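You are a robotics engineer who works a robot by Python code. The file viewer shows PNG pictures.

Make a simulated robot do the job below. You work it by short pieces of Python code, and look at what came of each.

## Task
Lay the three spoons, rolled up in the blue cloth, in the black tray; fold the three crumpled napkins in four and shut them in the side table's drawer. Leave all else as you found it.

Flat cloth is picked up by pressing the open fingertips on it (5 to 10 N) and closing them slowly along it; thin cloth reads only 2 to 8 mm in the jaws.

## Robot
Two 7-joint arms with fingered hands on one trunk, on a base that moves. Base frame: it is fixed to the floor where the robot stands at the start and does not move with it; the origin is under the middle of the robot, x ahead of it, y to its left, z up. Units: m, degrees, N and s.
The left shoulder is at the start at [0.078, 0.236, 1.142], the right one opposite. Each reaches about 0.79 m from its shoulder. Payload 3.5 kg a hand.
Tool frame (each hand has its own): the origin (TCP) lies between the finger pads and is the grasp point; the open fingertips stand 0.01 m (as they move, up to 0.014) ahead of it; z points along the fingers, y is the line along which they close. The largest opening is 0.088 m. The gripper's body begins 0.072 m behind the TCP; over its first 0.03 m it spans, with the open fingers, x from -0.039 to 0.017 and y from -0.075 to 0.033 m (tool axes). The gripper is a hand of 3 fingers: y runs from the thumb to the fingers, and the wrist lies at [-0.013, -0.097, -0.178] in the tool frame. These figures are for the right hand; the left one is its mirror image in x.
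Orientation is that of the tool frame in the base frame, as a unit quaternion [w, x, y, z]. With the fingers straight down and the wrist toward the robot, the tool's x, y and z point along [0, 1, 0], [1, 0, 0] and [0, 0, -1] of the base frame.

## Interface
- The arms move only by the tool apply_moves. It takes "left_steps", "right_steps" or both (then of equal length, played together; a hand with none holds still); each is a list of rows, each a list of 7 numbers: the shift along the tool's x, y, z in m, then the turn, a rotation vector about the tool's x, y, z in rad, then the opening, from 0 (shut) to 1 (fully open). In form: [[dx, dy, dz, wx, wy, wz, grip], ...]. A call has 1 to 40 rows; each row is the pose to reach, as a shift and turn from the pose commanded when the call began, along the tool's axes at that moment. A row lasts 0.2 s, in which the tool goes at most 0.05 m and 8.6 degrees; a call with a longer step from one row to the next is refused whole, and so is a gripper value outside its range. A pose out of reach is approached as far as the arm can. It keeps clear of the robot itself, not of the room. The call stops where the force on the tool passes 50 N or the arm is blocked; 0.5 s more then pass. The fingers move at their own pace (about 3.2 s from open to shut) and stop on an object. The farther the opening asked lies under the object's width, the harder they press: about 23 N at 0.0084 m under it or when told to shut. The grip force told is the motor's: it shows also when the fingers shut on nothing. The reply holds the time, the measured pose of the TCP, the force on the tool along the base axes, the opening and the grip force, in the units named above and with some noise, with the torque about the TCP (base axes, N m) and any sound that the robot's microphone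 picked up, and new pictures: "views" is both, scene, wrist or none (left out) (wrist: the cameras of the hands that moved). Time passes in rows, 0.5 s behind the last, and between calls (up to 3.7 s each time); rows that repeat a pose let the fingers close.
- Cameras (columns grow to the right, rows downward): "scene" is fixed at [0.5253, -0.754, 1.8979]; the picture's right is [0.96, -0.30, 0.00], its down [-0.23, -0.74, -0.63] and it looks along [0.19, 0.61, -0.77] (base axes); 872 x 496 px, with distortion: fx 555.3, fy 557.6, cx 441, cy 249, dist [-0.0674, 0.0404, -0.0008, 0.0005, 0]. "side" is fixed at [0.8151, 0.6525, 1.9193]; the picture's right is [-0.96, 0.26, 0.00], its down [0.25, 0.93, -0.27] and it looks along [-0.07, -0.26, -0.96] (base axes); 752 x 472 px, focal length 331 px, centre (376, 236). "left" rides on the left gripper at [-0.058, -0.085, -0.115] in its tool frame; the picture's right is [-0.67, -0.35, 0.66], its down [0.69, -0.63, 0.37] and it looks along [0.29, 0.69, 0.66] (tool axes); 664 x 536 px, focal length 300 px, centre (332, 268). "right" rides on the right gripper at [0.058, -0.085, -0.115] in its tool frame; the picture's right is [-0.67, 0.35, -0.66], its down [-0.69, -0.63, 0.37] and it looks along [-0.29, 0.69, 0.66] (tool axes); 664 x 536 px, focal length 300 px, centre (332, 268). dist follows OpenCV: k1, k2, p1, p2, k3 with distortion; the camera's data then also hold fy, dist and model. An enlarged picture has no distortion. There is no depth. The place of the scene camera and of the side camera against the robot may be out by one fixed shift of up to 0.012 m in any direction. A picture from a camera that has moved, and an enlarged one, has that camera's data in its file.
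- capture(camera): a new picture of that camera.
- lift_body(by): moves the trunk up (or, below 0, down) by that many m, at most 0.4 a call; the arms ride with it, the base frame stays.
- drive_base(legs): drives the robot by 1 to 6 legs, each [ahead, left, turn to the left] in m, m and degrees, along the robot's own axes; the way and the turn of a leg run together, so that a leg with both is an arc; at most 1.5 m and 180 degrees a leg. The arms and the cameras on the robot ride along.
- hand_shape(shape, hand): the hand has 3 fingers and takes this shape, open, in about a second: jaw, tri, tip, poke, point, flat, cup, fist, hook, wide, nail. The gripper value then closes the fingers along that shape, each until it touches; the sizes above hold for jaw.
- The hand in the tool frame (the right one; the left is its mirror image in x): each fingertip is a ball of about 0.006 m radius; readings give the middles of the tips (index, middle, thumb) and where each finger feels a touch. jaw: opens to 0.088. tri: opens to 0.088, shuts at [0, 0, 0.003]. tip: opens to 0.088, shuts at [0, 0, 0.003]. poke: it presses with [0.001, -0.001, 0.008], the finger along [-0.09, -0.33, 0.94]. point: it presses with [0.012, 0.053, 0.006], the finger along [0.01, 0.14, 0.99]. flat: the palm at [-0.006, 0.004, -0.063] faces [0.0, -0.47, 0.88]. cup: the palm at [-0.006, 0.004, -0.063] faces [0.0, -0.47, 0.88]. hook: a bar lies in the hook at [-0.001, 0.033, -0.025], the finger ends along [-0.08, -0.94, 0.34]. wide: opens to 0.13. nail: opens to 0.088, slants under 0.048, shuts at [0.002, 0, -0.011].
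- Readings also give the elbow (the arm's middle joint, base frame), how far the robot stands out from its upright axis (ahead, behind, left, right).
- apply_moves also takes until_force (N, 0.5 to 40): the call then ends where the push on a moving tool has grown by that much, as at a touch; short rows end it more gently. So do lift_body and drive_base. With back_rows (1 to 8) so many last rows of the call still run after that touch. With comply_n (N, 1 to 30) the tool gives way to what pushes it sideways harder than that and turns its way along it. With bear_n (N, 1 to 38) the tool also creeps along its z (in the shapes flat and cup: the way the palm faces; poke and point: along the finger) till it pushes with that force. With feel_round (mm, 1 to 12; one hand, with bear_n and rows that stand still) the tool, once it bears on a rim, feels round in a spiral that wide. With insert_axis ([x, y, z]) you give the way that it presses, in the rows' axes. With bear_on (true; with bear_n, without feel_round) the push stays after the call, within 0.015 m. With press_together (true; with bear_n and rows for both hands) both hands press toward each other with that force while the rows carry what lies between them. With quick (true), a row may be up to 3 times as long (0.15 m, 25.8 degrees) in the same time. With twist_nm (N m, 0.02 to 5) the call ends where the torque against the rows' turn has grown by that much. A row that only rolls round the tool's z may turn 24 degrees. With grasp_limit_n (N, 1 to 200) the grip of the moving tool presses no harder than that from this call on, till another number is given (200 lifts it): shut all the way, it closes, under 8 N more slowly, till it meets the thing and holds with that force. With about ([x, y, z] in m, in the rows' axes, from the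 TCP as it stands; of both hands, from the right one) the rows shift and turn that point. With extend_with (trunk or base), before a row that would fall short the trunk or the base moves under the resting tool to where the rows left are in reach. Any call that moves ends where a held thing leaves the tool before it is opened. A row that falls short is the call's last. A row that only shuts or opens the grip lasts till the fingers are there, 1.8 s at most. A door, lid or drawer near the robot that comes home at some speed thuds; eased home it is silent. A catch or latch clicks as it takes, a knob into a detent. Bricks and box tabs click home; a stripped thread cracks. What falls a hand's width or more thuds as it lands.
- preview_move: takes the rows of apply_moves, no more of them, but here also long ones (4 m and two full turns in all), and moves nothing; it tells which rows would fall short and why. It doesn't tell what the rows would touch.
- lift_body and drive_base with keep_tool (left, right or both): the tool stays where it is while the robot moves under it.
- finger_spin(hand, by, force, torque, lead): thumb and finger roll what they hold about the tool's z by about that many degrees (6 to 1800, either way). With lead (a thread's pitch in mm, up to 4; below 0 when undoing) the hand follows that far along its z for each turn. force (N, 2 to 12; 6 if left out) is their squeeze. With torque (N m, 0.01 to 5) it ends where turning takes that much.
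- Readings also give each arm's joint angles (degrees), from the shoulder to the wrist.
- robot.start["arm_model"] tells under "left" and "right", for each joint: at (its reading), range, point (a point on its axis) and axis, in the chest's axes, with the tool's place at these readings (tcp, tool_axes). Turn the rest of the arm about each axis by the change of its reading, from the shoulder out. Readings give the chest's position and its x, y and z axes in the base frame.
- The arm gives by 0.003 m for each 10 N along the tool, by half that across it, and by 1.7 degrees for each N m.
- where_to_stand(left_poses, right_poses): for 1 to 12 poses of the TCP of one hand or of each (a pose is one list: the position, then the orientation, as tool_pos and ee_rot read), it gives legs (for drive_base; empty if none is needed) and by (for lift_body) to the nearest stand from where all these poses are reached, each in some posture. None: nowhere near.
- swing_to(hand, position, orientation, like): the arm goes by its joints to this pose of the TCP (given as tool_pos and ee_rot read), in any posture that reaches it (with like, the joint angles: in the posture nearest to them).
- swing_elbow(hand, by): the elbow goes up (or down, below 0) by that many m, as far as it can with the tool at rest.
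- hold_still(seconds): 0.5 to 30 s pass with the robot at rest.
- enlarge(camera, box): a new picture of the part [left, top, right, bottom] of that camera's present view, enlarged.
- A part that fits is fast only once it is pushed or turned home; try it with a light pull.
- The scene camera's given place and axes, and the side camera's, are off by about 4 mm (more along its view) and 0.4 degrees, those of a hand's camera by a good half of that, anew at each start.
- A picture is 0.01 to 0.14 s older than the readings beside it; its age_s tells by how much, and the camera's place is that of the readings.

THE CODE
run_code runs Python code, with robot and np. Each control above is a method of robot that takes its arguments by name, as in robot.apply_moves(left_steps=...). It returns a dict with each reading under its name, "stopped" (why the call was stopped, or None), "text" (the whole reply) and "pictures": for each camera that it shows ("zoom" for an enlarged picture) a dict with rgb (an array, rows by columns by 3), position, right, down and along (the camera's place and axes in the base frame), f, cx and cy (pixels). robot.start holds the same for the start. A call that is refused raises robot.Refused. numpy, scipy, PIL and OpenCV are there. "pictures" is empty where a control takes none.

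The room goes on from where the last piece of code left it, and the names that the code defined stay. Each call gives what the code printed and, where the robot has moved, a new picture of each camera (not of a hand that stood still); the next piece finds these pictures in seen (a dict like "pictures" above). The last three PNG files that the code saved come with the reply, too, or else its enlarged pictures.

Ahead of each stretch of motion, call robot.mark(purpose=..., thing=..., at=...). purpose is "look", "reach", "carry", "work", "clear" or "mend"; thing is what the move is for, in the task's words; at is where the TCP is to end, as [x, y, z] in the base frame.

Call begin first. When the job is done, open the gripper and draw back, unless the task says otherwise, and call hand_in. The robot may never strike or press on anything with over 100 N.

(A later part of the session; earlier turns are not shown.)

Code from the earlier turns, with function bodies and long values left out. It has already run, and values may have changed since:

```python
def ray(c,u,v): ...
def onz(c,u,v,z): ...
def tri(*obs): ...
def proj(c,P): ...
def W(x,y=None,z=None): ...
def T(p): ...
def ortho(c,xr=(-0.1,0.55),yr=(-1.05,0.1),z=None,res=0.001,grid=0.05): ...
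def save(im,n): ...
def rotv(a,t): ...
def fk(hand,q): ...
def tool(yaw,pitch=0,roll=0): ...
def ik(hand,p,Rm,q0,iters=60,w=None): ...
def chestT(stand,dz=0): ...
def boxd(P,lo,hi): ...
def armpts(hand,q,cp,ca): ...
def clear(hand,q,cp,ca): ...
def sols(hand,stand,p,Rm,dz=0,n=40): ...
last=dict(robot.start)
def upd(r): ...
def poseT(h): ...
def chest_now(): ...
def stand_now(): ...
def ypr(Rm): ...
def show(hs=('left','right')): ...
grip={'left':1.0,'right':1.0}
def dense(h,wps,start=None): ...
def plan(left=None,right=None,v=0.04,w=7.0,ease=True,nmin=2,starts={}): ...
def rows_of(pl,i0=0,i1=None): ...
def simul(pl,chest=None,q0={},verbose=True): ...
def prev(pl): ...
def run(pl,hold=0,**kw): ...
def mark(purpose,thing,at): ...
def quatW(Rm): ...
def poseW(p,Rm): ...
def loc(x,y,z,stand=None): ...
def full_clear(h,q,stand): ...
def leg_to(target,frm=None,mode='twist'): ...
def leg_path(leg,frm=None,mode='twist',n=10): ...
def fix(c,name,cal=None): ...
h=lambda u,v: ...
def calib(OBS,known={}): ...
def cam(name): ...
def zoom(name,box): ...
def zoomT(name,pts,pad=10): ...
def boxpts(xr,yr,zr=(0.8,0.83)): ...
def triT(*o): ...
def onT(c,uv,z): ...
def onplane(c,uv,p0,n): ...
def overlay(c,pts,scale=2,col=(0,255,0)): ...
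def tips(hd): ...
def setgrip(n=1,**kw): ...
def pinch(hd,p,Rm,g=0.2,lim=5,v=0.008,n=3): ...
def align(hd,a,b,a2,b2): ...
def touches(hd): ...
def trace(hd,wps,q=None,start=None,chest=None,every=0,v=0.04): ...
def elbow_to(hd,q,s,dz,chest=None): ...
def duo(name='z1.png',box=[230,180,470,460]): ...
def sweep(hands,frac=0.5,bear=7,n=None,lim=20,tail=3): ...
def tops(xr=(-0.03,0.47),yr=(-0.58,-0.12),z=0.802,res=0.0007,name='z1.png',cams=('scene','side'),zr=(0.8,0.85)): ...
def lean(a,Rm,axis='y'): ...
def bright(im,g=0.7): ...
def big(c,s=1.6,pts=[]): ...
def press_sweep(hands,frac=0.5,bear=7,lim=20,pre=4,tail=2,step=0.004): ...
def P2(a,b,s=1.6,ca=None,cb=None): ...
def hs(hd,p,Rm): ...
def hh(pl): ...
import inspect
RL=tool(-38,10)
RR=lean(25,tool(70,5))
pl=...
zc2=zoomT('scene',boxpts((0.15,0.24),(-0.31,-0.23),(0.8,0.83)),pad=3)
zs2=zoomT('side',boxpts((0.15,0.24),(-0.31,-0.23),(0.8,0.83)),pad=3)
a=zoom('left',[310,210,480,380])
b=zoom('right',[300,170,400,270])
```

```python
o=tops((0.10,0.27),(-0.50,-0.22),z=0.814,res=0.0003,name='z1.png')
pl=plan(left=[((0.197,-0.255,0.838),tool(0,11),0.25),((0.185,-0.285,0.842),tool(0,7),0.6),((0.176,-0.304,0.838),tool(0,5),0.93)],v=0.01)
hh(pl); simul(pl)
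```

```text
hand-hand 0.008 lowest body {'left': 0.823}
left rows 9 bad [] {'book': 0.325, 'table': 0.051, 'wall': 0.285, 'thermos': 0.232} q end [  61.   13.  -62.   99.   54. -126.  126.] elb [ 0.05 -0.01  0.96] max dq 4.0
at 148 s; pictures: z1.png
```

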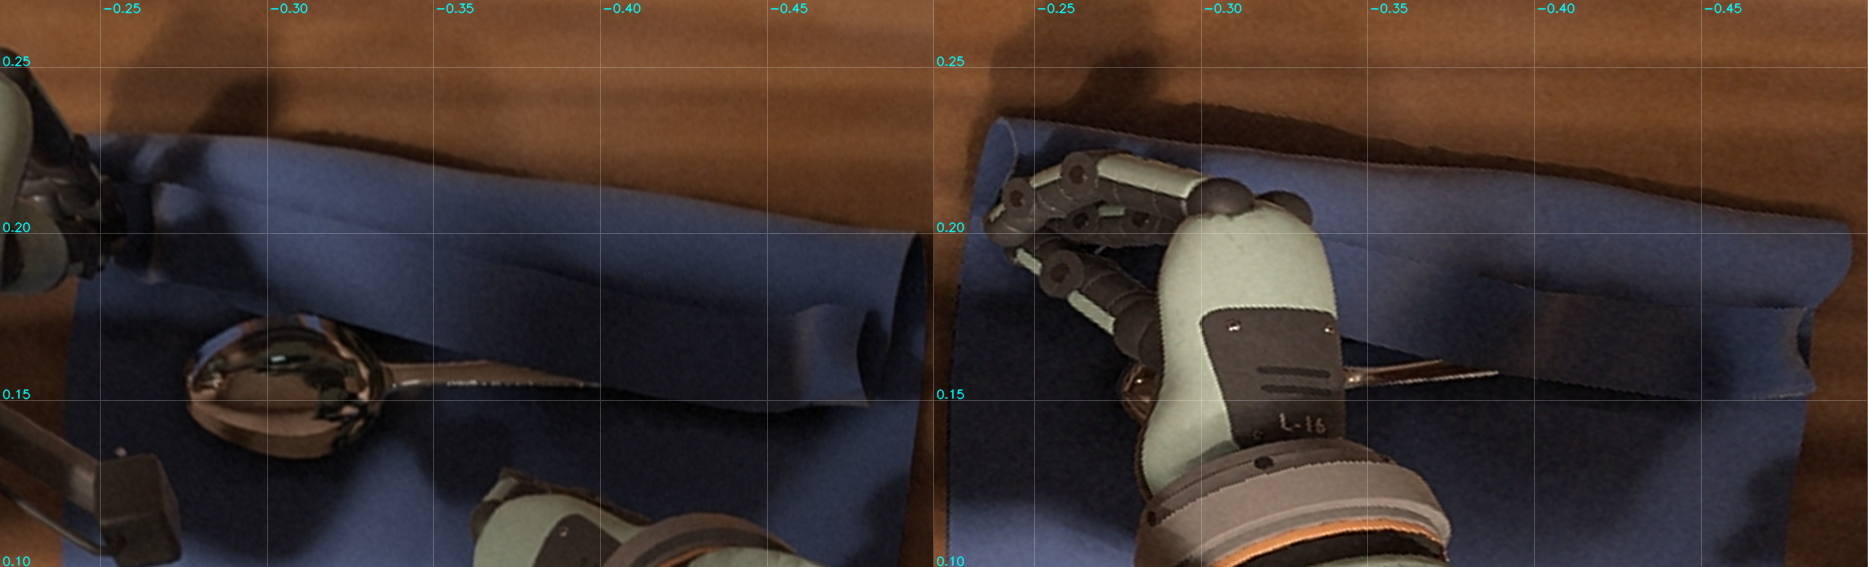

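```python
pl=plan(left=[((0.197,-0.255,0.836),tool(0,11),0.25),((0.183,-0.285,0.842),tool(0,7),0.62),((0.1725,-0.305,0.836),tool(0,5),0.92),((0.1725,-0.305,0.8155),tool(0,5),0.92)],
        right=[((0.073,-0.445,0.858),lean(25,tool(67,4)),0.25),((0.068,-0.465,0.856),lean(22,tool(67,4)),0.33),((0.064,-0.475,0.853),lean(20,tool(67,4)),0.41),((0.062,-0.478,0.85),lean(20,tool(67,4)),0.41)],v=[0.008,0.008,0.006,0.006])
hh(pl); simul(pl)
mark('mend','loose spoon',(0.1725,-0.305,0.8155))
r=run(pl); show(); print(tips('left'))
duo('z1.png',[200,130,580,510])
zc2=zoomT('scene',boxpts((0.1,0.26),(-0.4,-0.23),(0.8,0.84)),pad=3); save(big(zc2,1.3),'z2.png')
zs2=zoomT('side',boxpts((0.1,0.26),(-0.4,-0.23),(0.8,0.84)),pad=3); save(big(zs2,1.3),'z3.png')
```

```text
hand-hand 0.046 lowest body {'left': 0.823, 'right': 0.852}
left rows 16 bad [] {'book': 0.323, 'table': 0.051, 'wall': 0.285, 'thermos': 0.232} q end [  60.   13.  -65.   98.   51. -122.  126.] elb [ 0.04 -0.01  0.95] max dq 3.0
right rows 16 bad [] {'book': 0.046, 'table': 0.078, 'wall': 0.356, 'thermos': 0.603} q end [   0.   25.   13.  132.   98. -101.  -29.] elb [-0.28 -0.59  0.86] max dq 5.0
t 152.2 stand [-0.287 -0.213 -4.6  ] stopped None
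left [ 0.1729 -0.3055  0.816 ] ypr [0.  5.3 0.1] w 0.0806 gf 0.1 F [-0.3 -1.2  1.3] q [59, 13, -64, 99, 51, -123, 126] elb [ 0.04 -0.01  0.95] {'book': 0.322, 'table': 0.055, 'wall': 0.303, 'thermos': 0.263}
right [ 0.0624 -0.4785  0.8501] ypr [ 69.7  11.5 -19.1] w 0.0342 gf 0.1 F [ 0.1 -1.6 -1.6] q [0, 25, 13, 133, 98, -101, -29] elb [-0.28 -0.59  0.86] {'book': 0.046, 'table': 0.08, 'wall': 0.356, 'thermos': 0.661}
  | left joints allow a turn about the tool's z of: [320.0, -40.0]
  | right joints allow a turn about the tool's z of: [50.0, -220.0]
[array([ 0.2186, -0.3098,  0.8175]), array([ 0.2208, -0.2962,  0.8174]), array([ 0.1262, -0.3058,  0.8095])]
at 153 s; pictures: scene, right, left, side, z1.png, z2.png, z3.png
```

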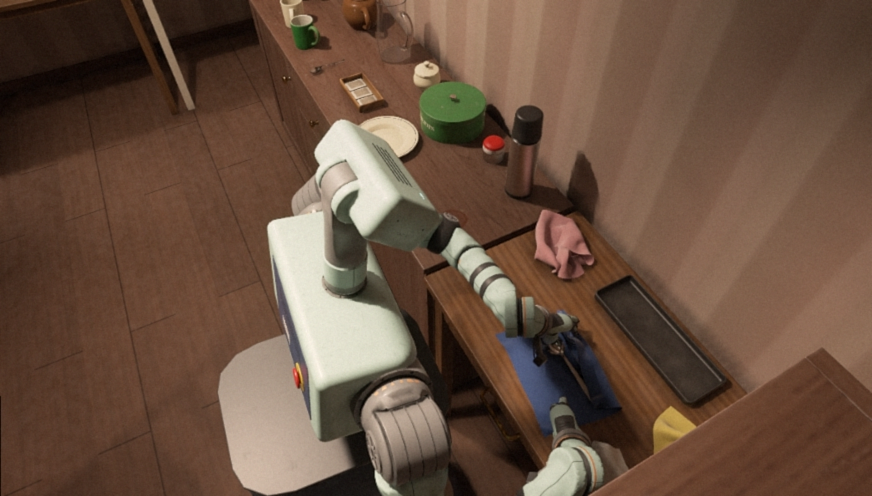

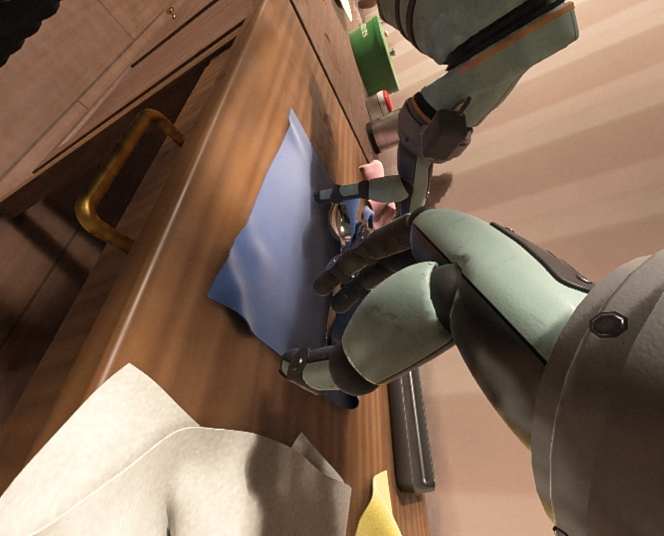

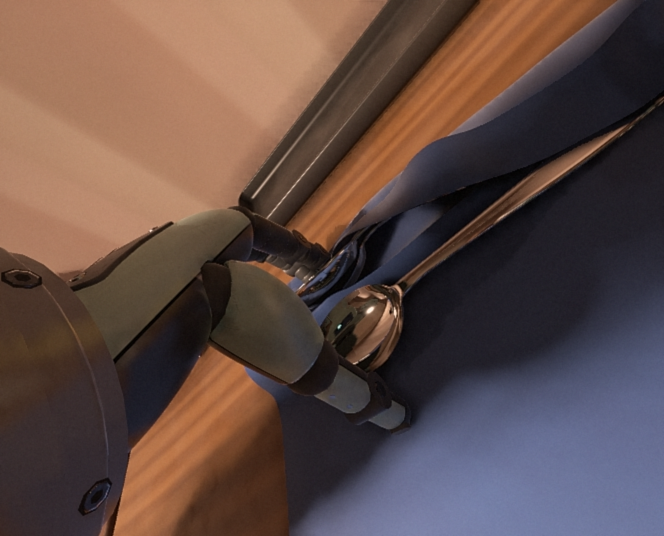

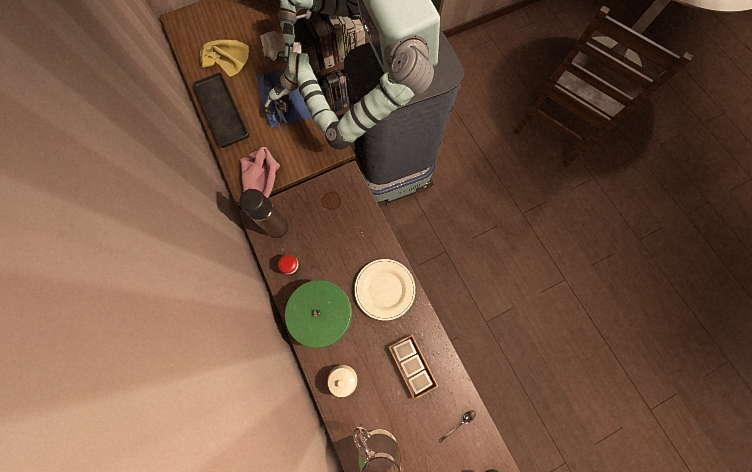

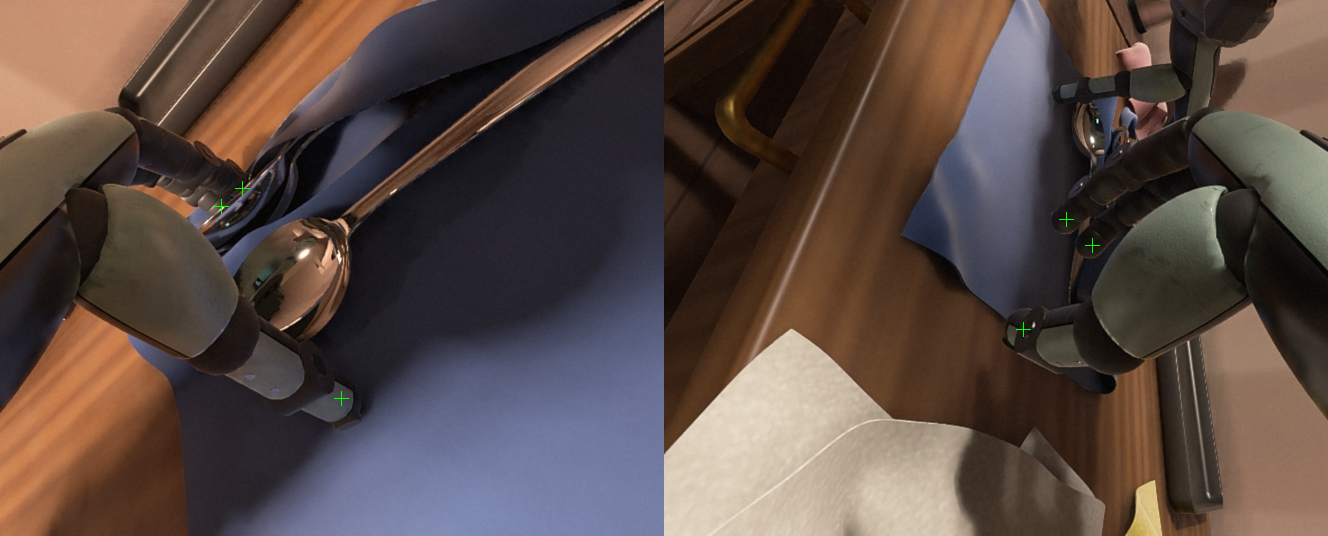

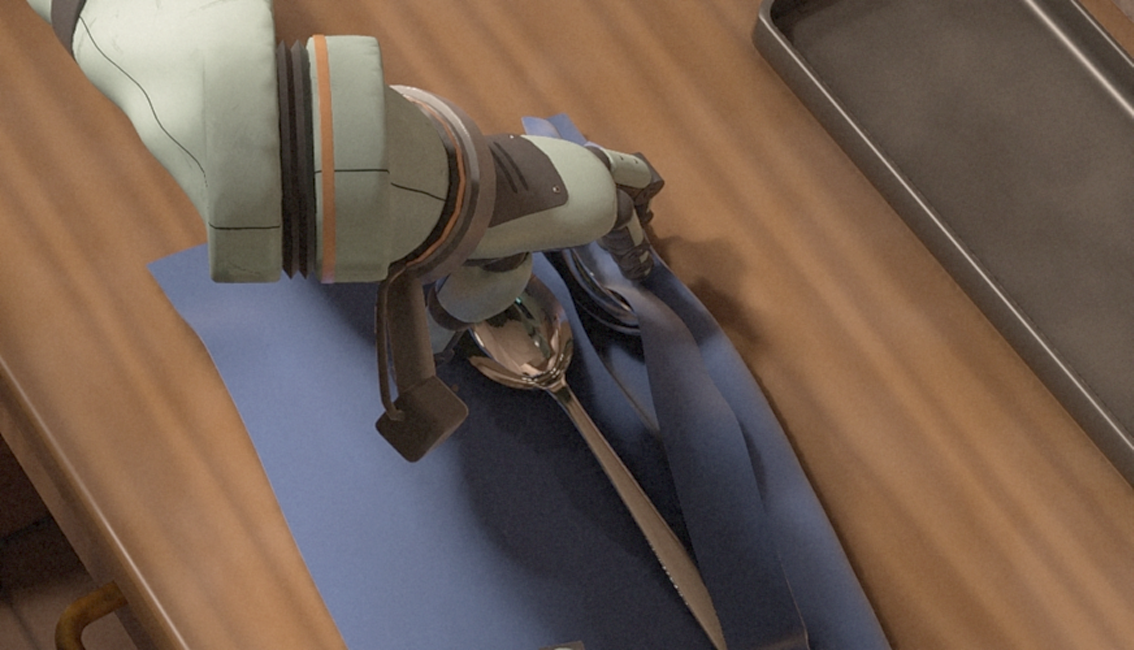

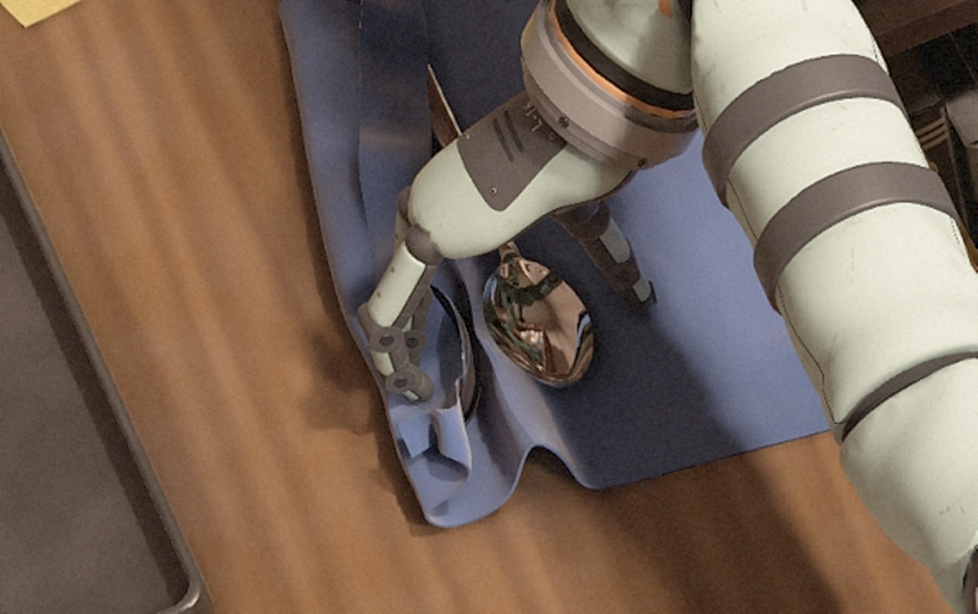

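```python
o=tops((0.09,0.26),(-0.50,-0.21),z=0.810,res=0.0003,name='z1.png')
a=zoom('left',[280,130,500,380]); b=zoom('right',[290,150,400,270])
save(bright(overlay(a,tips('left'),1.5),0.55),'z2.png'); save(bright(overlay(b,tips('left'),1.5),0.6),'z3.png')
print(last['text'])
```

```text
t: 152.2
left_tool_pos: [0.9459, -0.2465, 0.816]
left_ee_rot: [0.029, 0.635, 0.771, 0.036]
left_wrist_force: [-0.1, -1.2, 1.3]
left_ft_torque: [0.07, 0.06, 0.07]
left_gripper_width: 0.0806
left_finger_force: 0.1
left_shape: jaw
left_fingertips: [[-0.0044, 0.0457, 0.0027], [0.0092, 0.0479, 0.003], [-0.0003, -0.0471, 0.0022]]
left_joint angles: [59.0, 12.6, -64.2, 98.6, 50.6, -122.9, 125.7]
left_elbow: [0.759, 0.021, 0.948]
right_tool_pos: [0.8705, -0.4374, 0.8501]
right_ee_rot: [0.173, 0.096, 0.977, 0.085]
right_wrist_force: [0.4, -1.6, -1.6]
right_ft_torque: [0.23, -0.13, 0.16]
right_gripper_width: 0.0342
right_finger_force: 0.1
right_shape: jaw
right_fingertips: [[0.0051, 0.0237, 0.0033], [-0.0104, 0.0234, 0.0031], [-0.0002, -0.0242, 0.0034]]
right_joint angles: [-0.2, 25.2, 12.8, 132.9, 97.8, -100.8, -29.0]
right_elbow: [0.557, -0.611, 0.86]
left joints allow a turn about the tool's z of: [320.0, -40.0]
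right joints allow a turn about the tool's z of: [50.0, -220.0]
trunk travel left (down, up): [-0.214, 0.241]
robot x, y, heading: [0.4766, -0.2438, 6.4]
stands out: [0.53, 0.26, 0.31, 0.44]
chest position: [0.4952, -0.2426, 1.1361]
chest axes: [[0.982, 0.1065, -0.1558], [-0.1077, 0.9942, 0.0011], [0.155, 0.0157, 0.9878]]
at 153 s; pictures: z1.png, z2.png, z3.png
```

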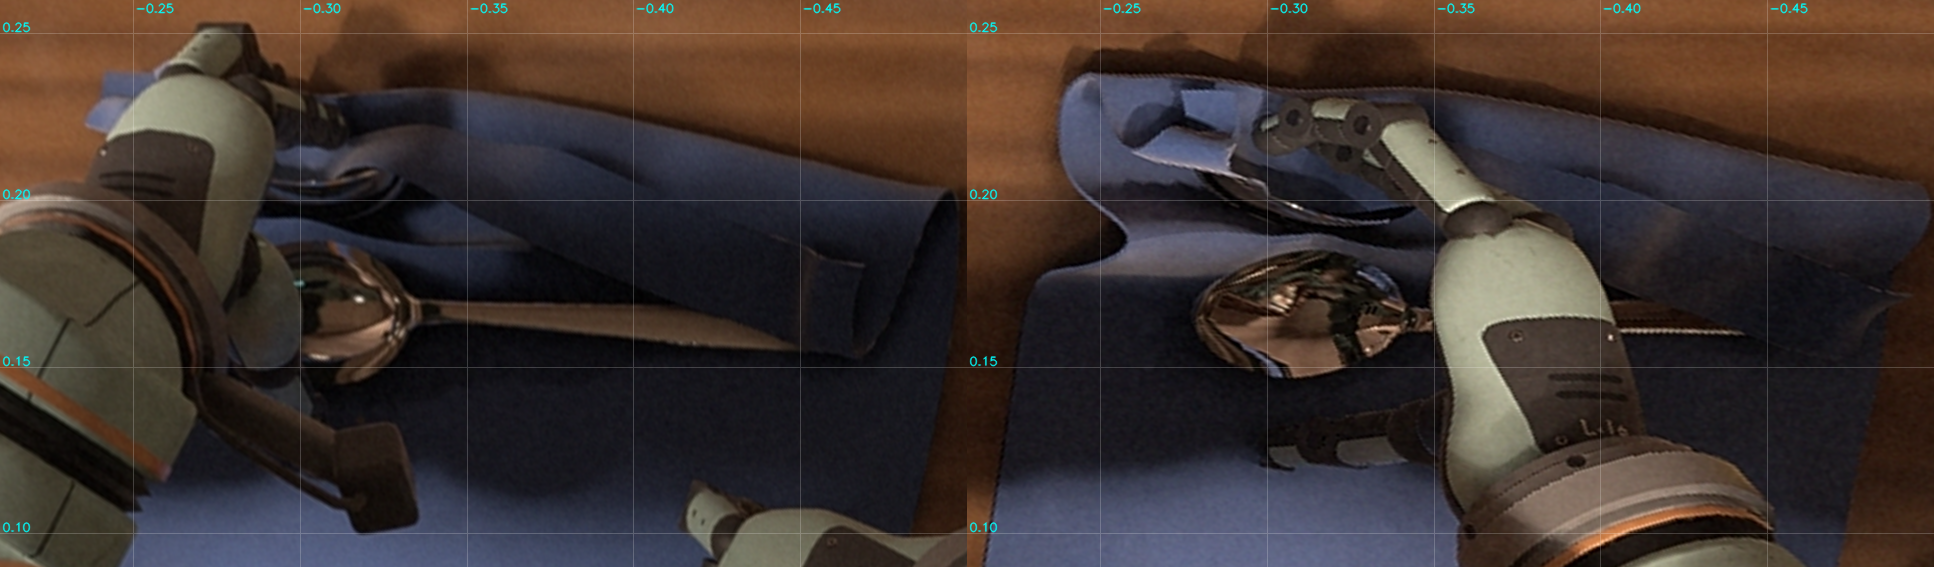

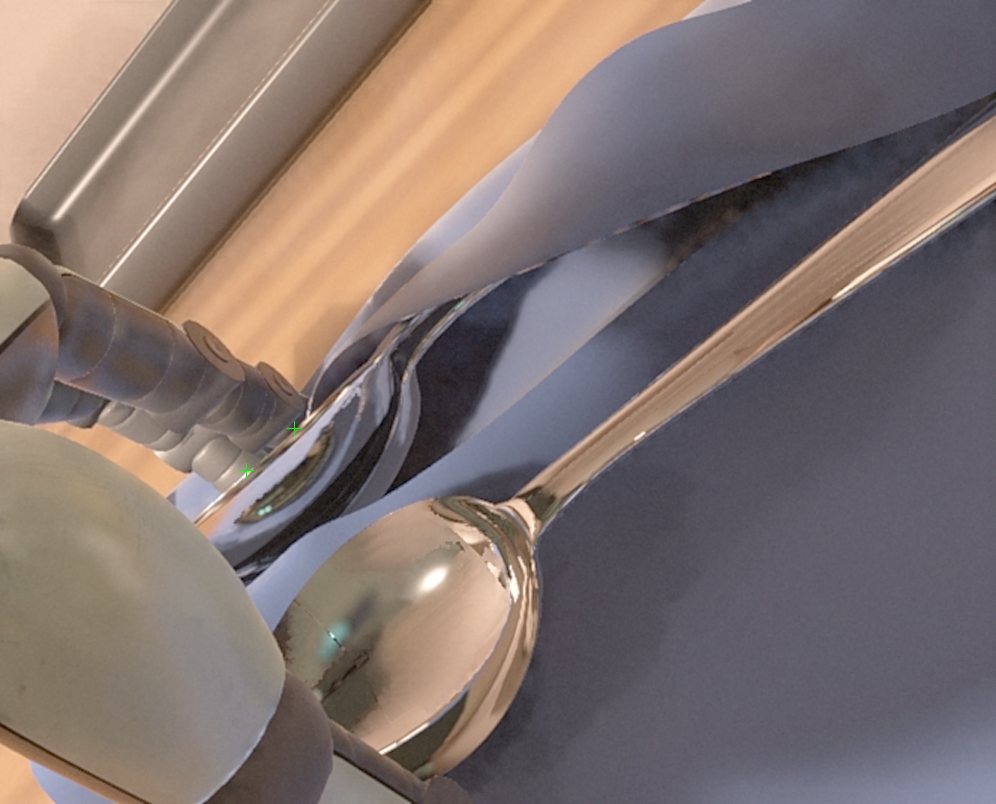

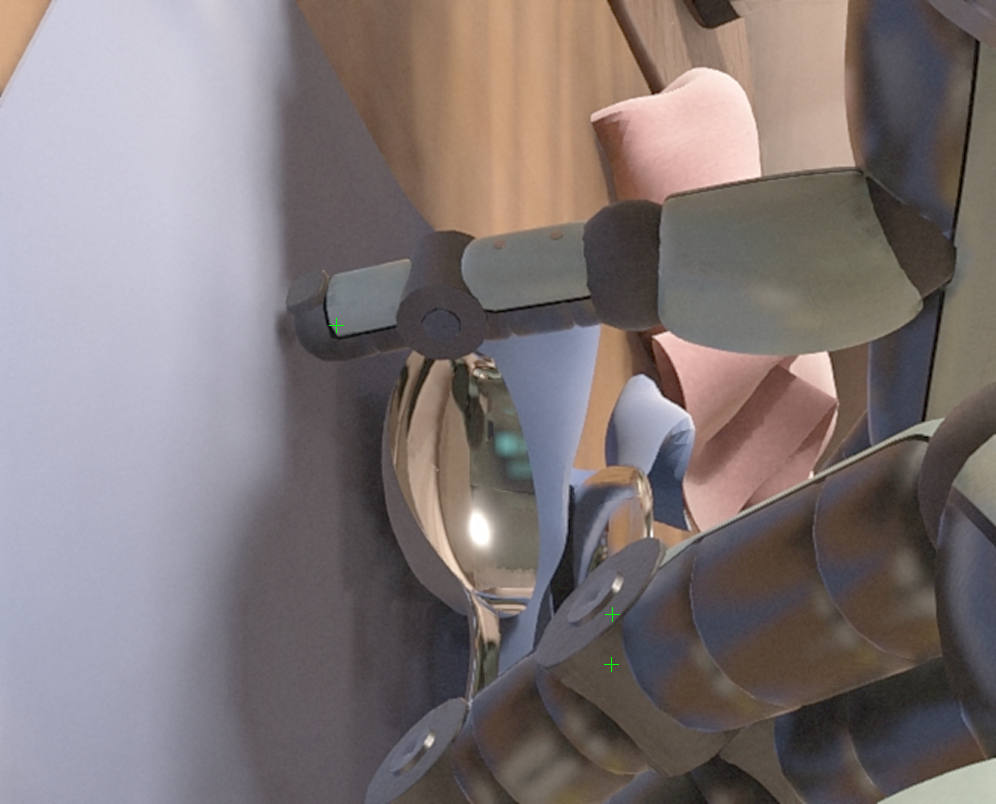

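```python
pl=plan(left=[((0.176,-0.305,0.826),tool(0,5),0.92),((0.181,-0.302,0.848),tool(-2,6),0.88),((0.203,-0.275,0.856),tool(-6,8),0.66),((0.222,-0.252,0.854),tool(-8,8),0.45)],v=[0.006,0.012,0.014,0.014])
hh(pl); simul(pl)
mark('mend','blue cloth',(0.222,-0.252,0.854))
r=run(pl); show(['left']); print(tips('left'))
zl=zoom('left',[260,130,600,470]); save(bright(overlay(zl,tips('left'),1.5),0.6),'z1.png')
zc2=zoomT('scene',boxpts((0.1,0.26),(-0.45,-0.22),(0.8,0.84)),pad=3); save(big(zc2,1.3),'z2.png')
zs2=zoomT('side',boxpts((0.1,0.26),(-0.45,-0.22),(0.8,0.84)),pad=3); save(big(zs2,1.3),'z3.png')
```

```text
hand-hand 0.046 lowest body {'left': 0.824}
left rows 10 bad [] {'book': 0.322, 'table': 0.053, 'wall': 0.255, 'thermos': 0.218} q end [  62.   27.  -61.  105.   51. -108.  110.] elb [0.06 0.06 0.98] max dq 4.0
t 155.1 stand [-0.287 -0.213 -4.6  ] stopped None
left [ 0.2216 -0.2518  0.8536] ypr [-7.7  7.7  0. ] w 0.041 gf 6.8 F [-1.8 -0.7 -0.6] q [62, 27, -62, 106, 52, -109, 111] elb [0.06 0.06 0.99] {'book': 0.398, 'table': 0.092, 'wall': 0.258, 'thermos': 0.217}
  | left joints allow a turn about the tool's z of: [300.0, -60.0]
[array([ 0.2461, -0.2602,  0.8543]), array([ 0.2511, -0.2456,  0.854 ]), array([ 0.1973, -0.2484,  0.8485])]
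at 155 s; pictures: scene, left, side, z1.png, z2.png, z3.png
```

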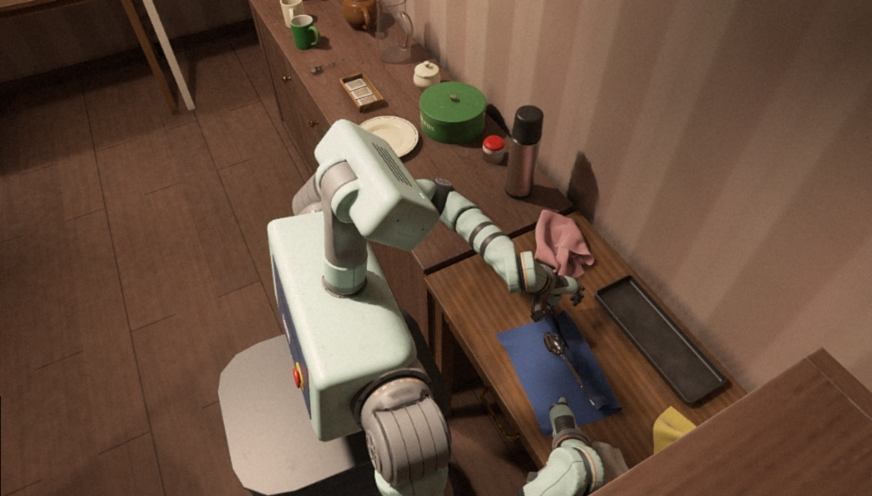

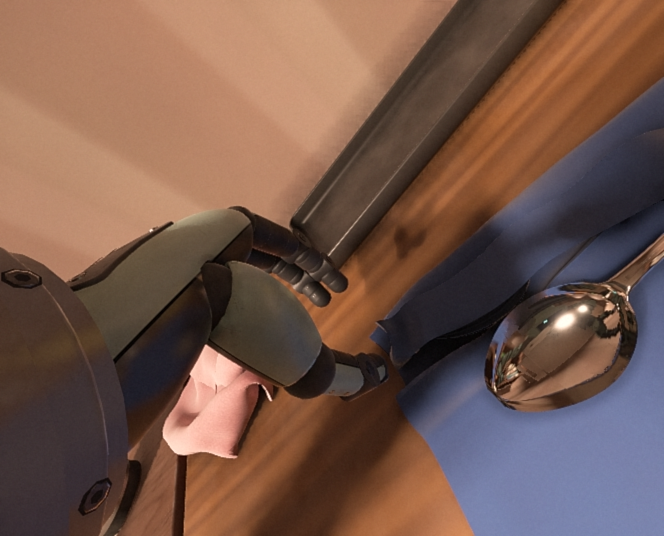

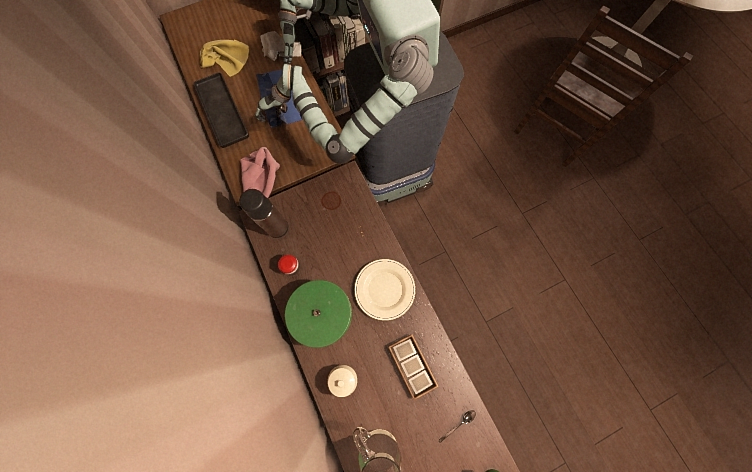

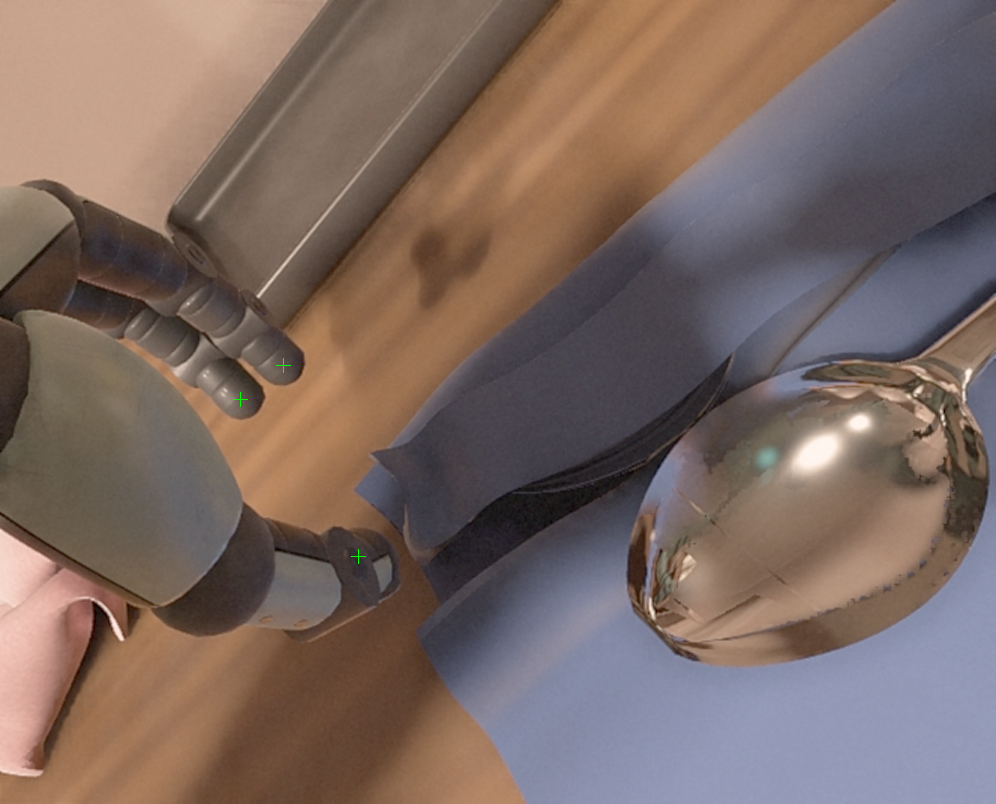

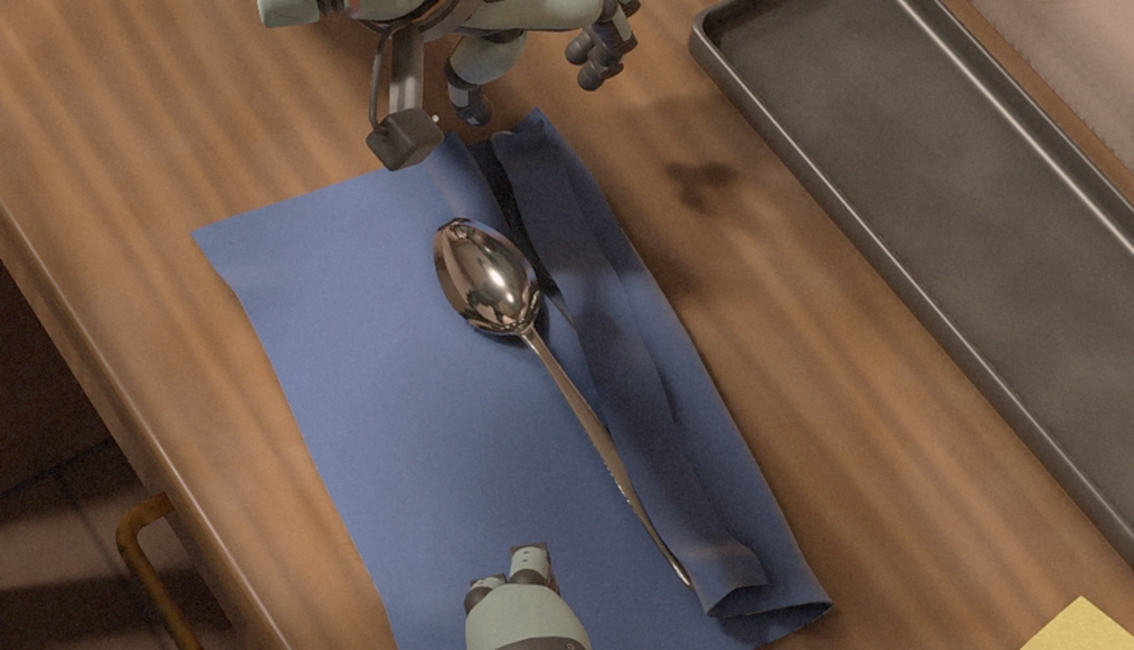

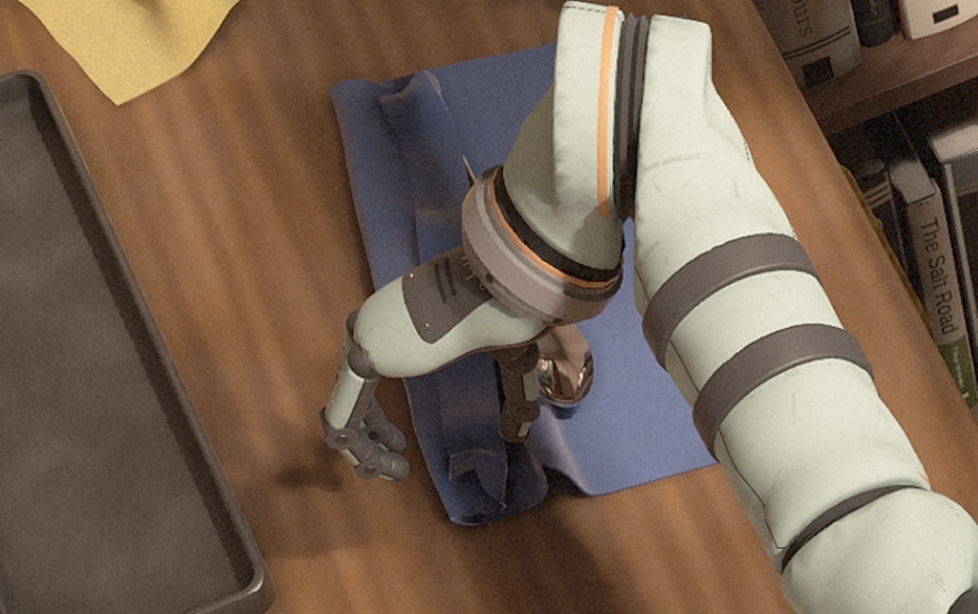

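```python
def px(c,uv,s): return (c,(uv[0]+.5)/s-.5,(uv[1]+.5)/s-.5)
for nm,l,sc,sd in [('hemcorner',(371,453),(540,119),(450,456)),('fold',(418,560),(493,137),(505,505)),('loop',(356,490),(535,106),(450,522)),('ridge',(418,634),(452,133),(545,467)),('tip',(668,645),(457,220),(568,403))]:
    p,e=triT(px(zl,l,1.5),px(zc2,sc,1.3),px(zs2,sd,1.3)); print(nm,p.round(4),e)
for nm,l,sc in [('junction',(945,372),(528,333))]:
    p,e=triT(px(zl,l,1.5),px(zc2,sc,1.3)); print(nm,p.round(4),e)
print(onT(zc2,((690+.5)/1.3-.5,(585+.5)/1.3-.5),0.806))
a=zoom('left',[350,270,470,390]); b=zoomT('side',boxpts((0.18,0.24),(-0.28,-0.235),(0.8,0.83)),pad=2); c_=zoomT('scene',boxpts((0.18,0.24),(-0.28,-0.235),(0.8,0.83)),pad=2)
save(bright(overlay(a,[],1.3),0.5),'z1.png'); save(bright(overlay(b,[],1),0.5),'z2.png'); save(bright(overlay(c_,[],1),0.5),'z3.png')
```

```text
hemcorner [ 0.2261 -0.2584  0.833 ] [0.0002, 0.0011, 0.0009]
fold [ 0.2144 -0.2441  0.8071] [0.0009, 0.0006, 0.0004]
loop [ 0.2396 -0.2424  0.8123] [0.0006, 0.0012, 0.0006]
ridge [ 0.1905 -0.2412  0.8247] [0.0011, 0.0009, 0.0004]
tip [ 0.167  -0.2757  0.8146] [0.0033, 0.0028, 0.0005]
junction [ 0.1652 -0.3372  0.8138] [0.0004, 0.0004]
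[ 0.1582 -0.4608  0.806 ]
at 155 s; pictures: z1.png, z2.png, z3.png
```

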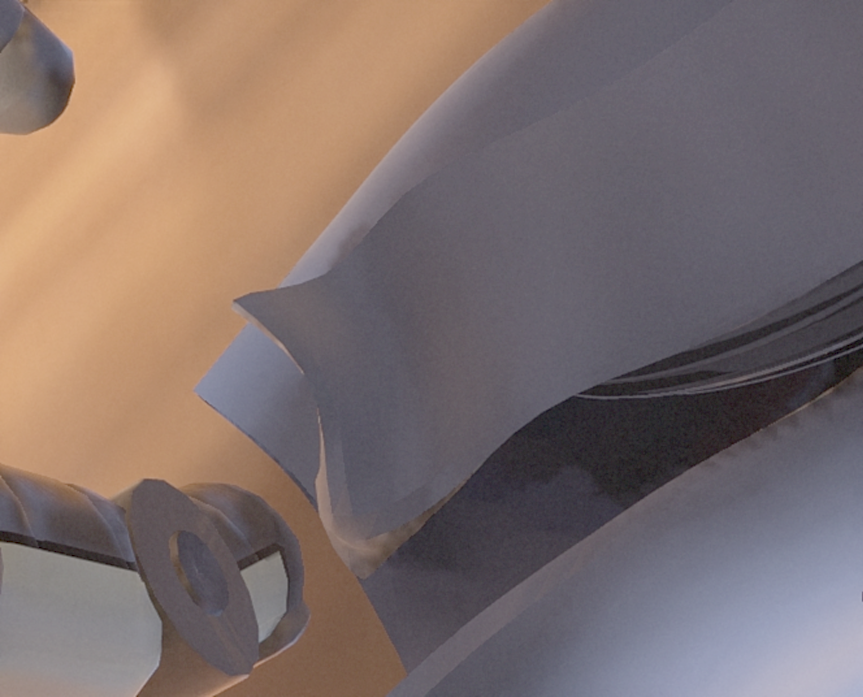

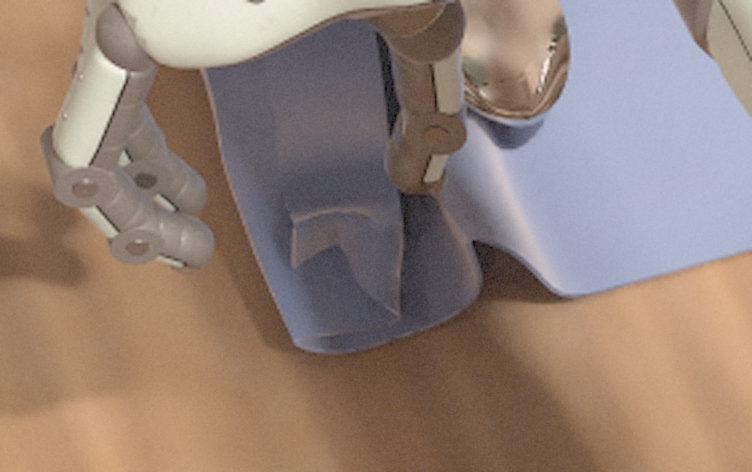

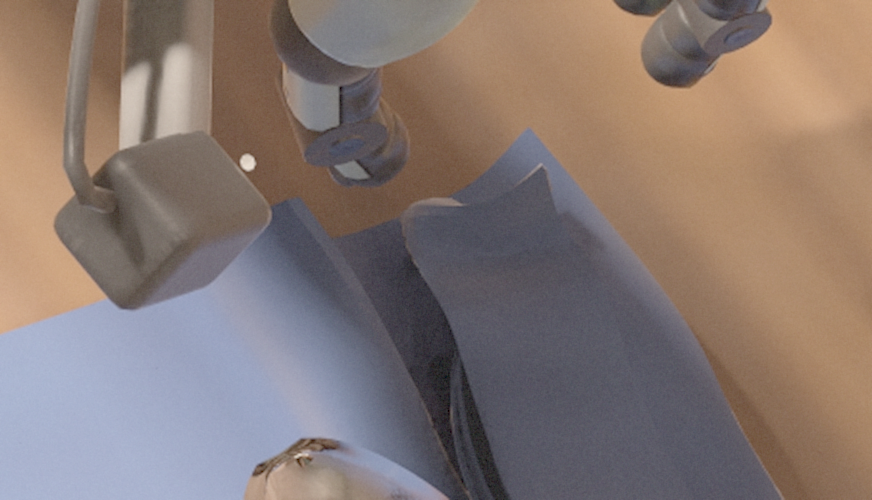

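```python
tgt=np.array([0.221,-0.258,0.8195]); Rm=tool(-10,8)
mark('mend','blue cloth',tgt)
pl=plan(left=[((0.221,-0.257,0.838),Rm,0.40),(tgt,Rm,0.39)],v=0.01,w=4)
rw=rows_of(pl); e=rw['left_steps'][-1][:6]
rw['left_steps']+=[e+[0.39*(1-i/6)] for i in range(1,7)]+[e+[0.0]]*2
r=upd(robot.apply_moves(**rw,grasp_limit_n=10)); grip['left']=0
show(['left']); print(tips('left'))
a=zoom('left',[270,220,470,420]); b=zoomT('side',boxpts((0.17,0.26),(-0.29,-0.235),(0.8,0.83)),pad=2); c_=zoomT('scene',boxpts((0.17,0.26),(-0.29,-0.235),(0.8,0.83)),pad=2)
save(bright(overlay(a,tips('left'),1.3),0.5),'z1.png'); save(bright(overlay(b,[],1),0.5),'z2.png'); save(bright(overlay(c_,[],1),0.5),'z3.png')
```

```text
t 158.9 stand [-0.287 -0.213 -4.6  ] stopped None
left [ 0.2213 -0.2584  0.8189] ypr [-10.    8.1   0.1] w 0.013 gf 9.9 F [-0.7 -0.9  0.4] q [61, 27, -65, 103, 45, -101, 108] elb [0.06 0.06 0.97] {'book': 0.396, 'table': 0.057, 'wall': 0.258, 'thermos': 0.223}
  | left joints allow a turn about the tool's z of: [70.0, -70.0]
[array([ 0.2304, -0.2644,  0.8185]), array([ 0.2342, -0.2513,  0.8186]), array([ 0.2162, -0.2589,  0.8182])]
at 159 s; pictures: scene, left, side, z1.png, z2.png, z3.png
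```

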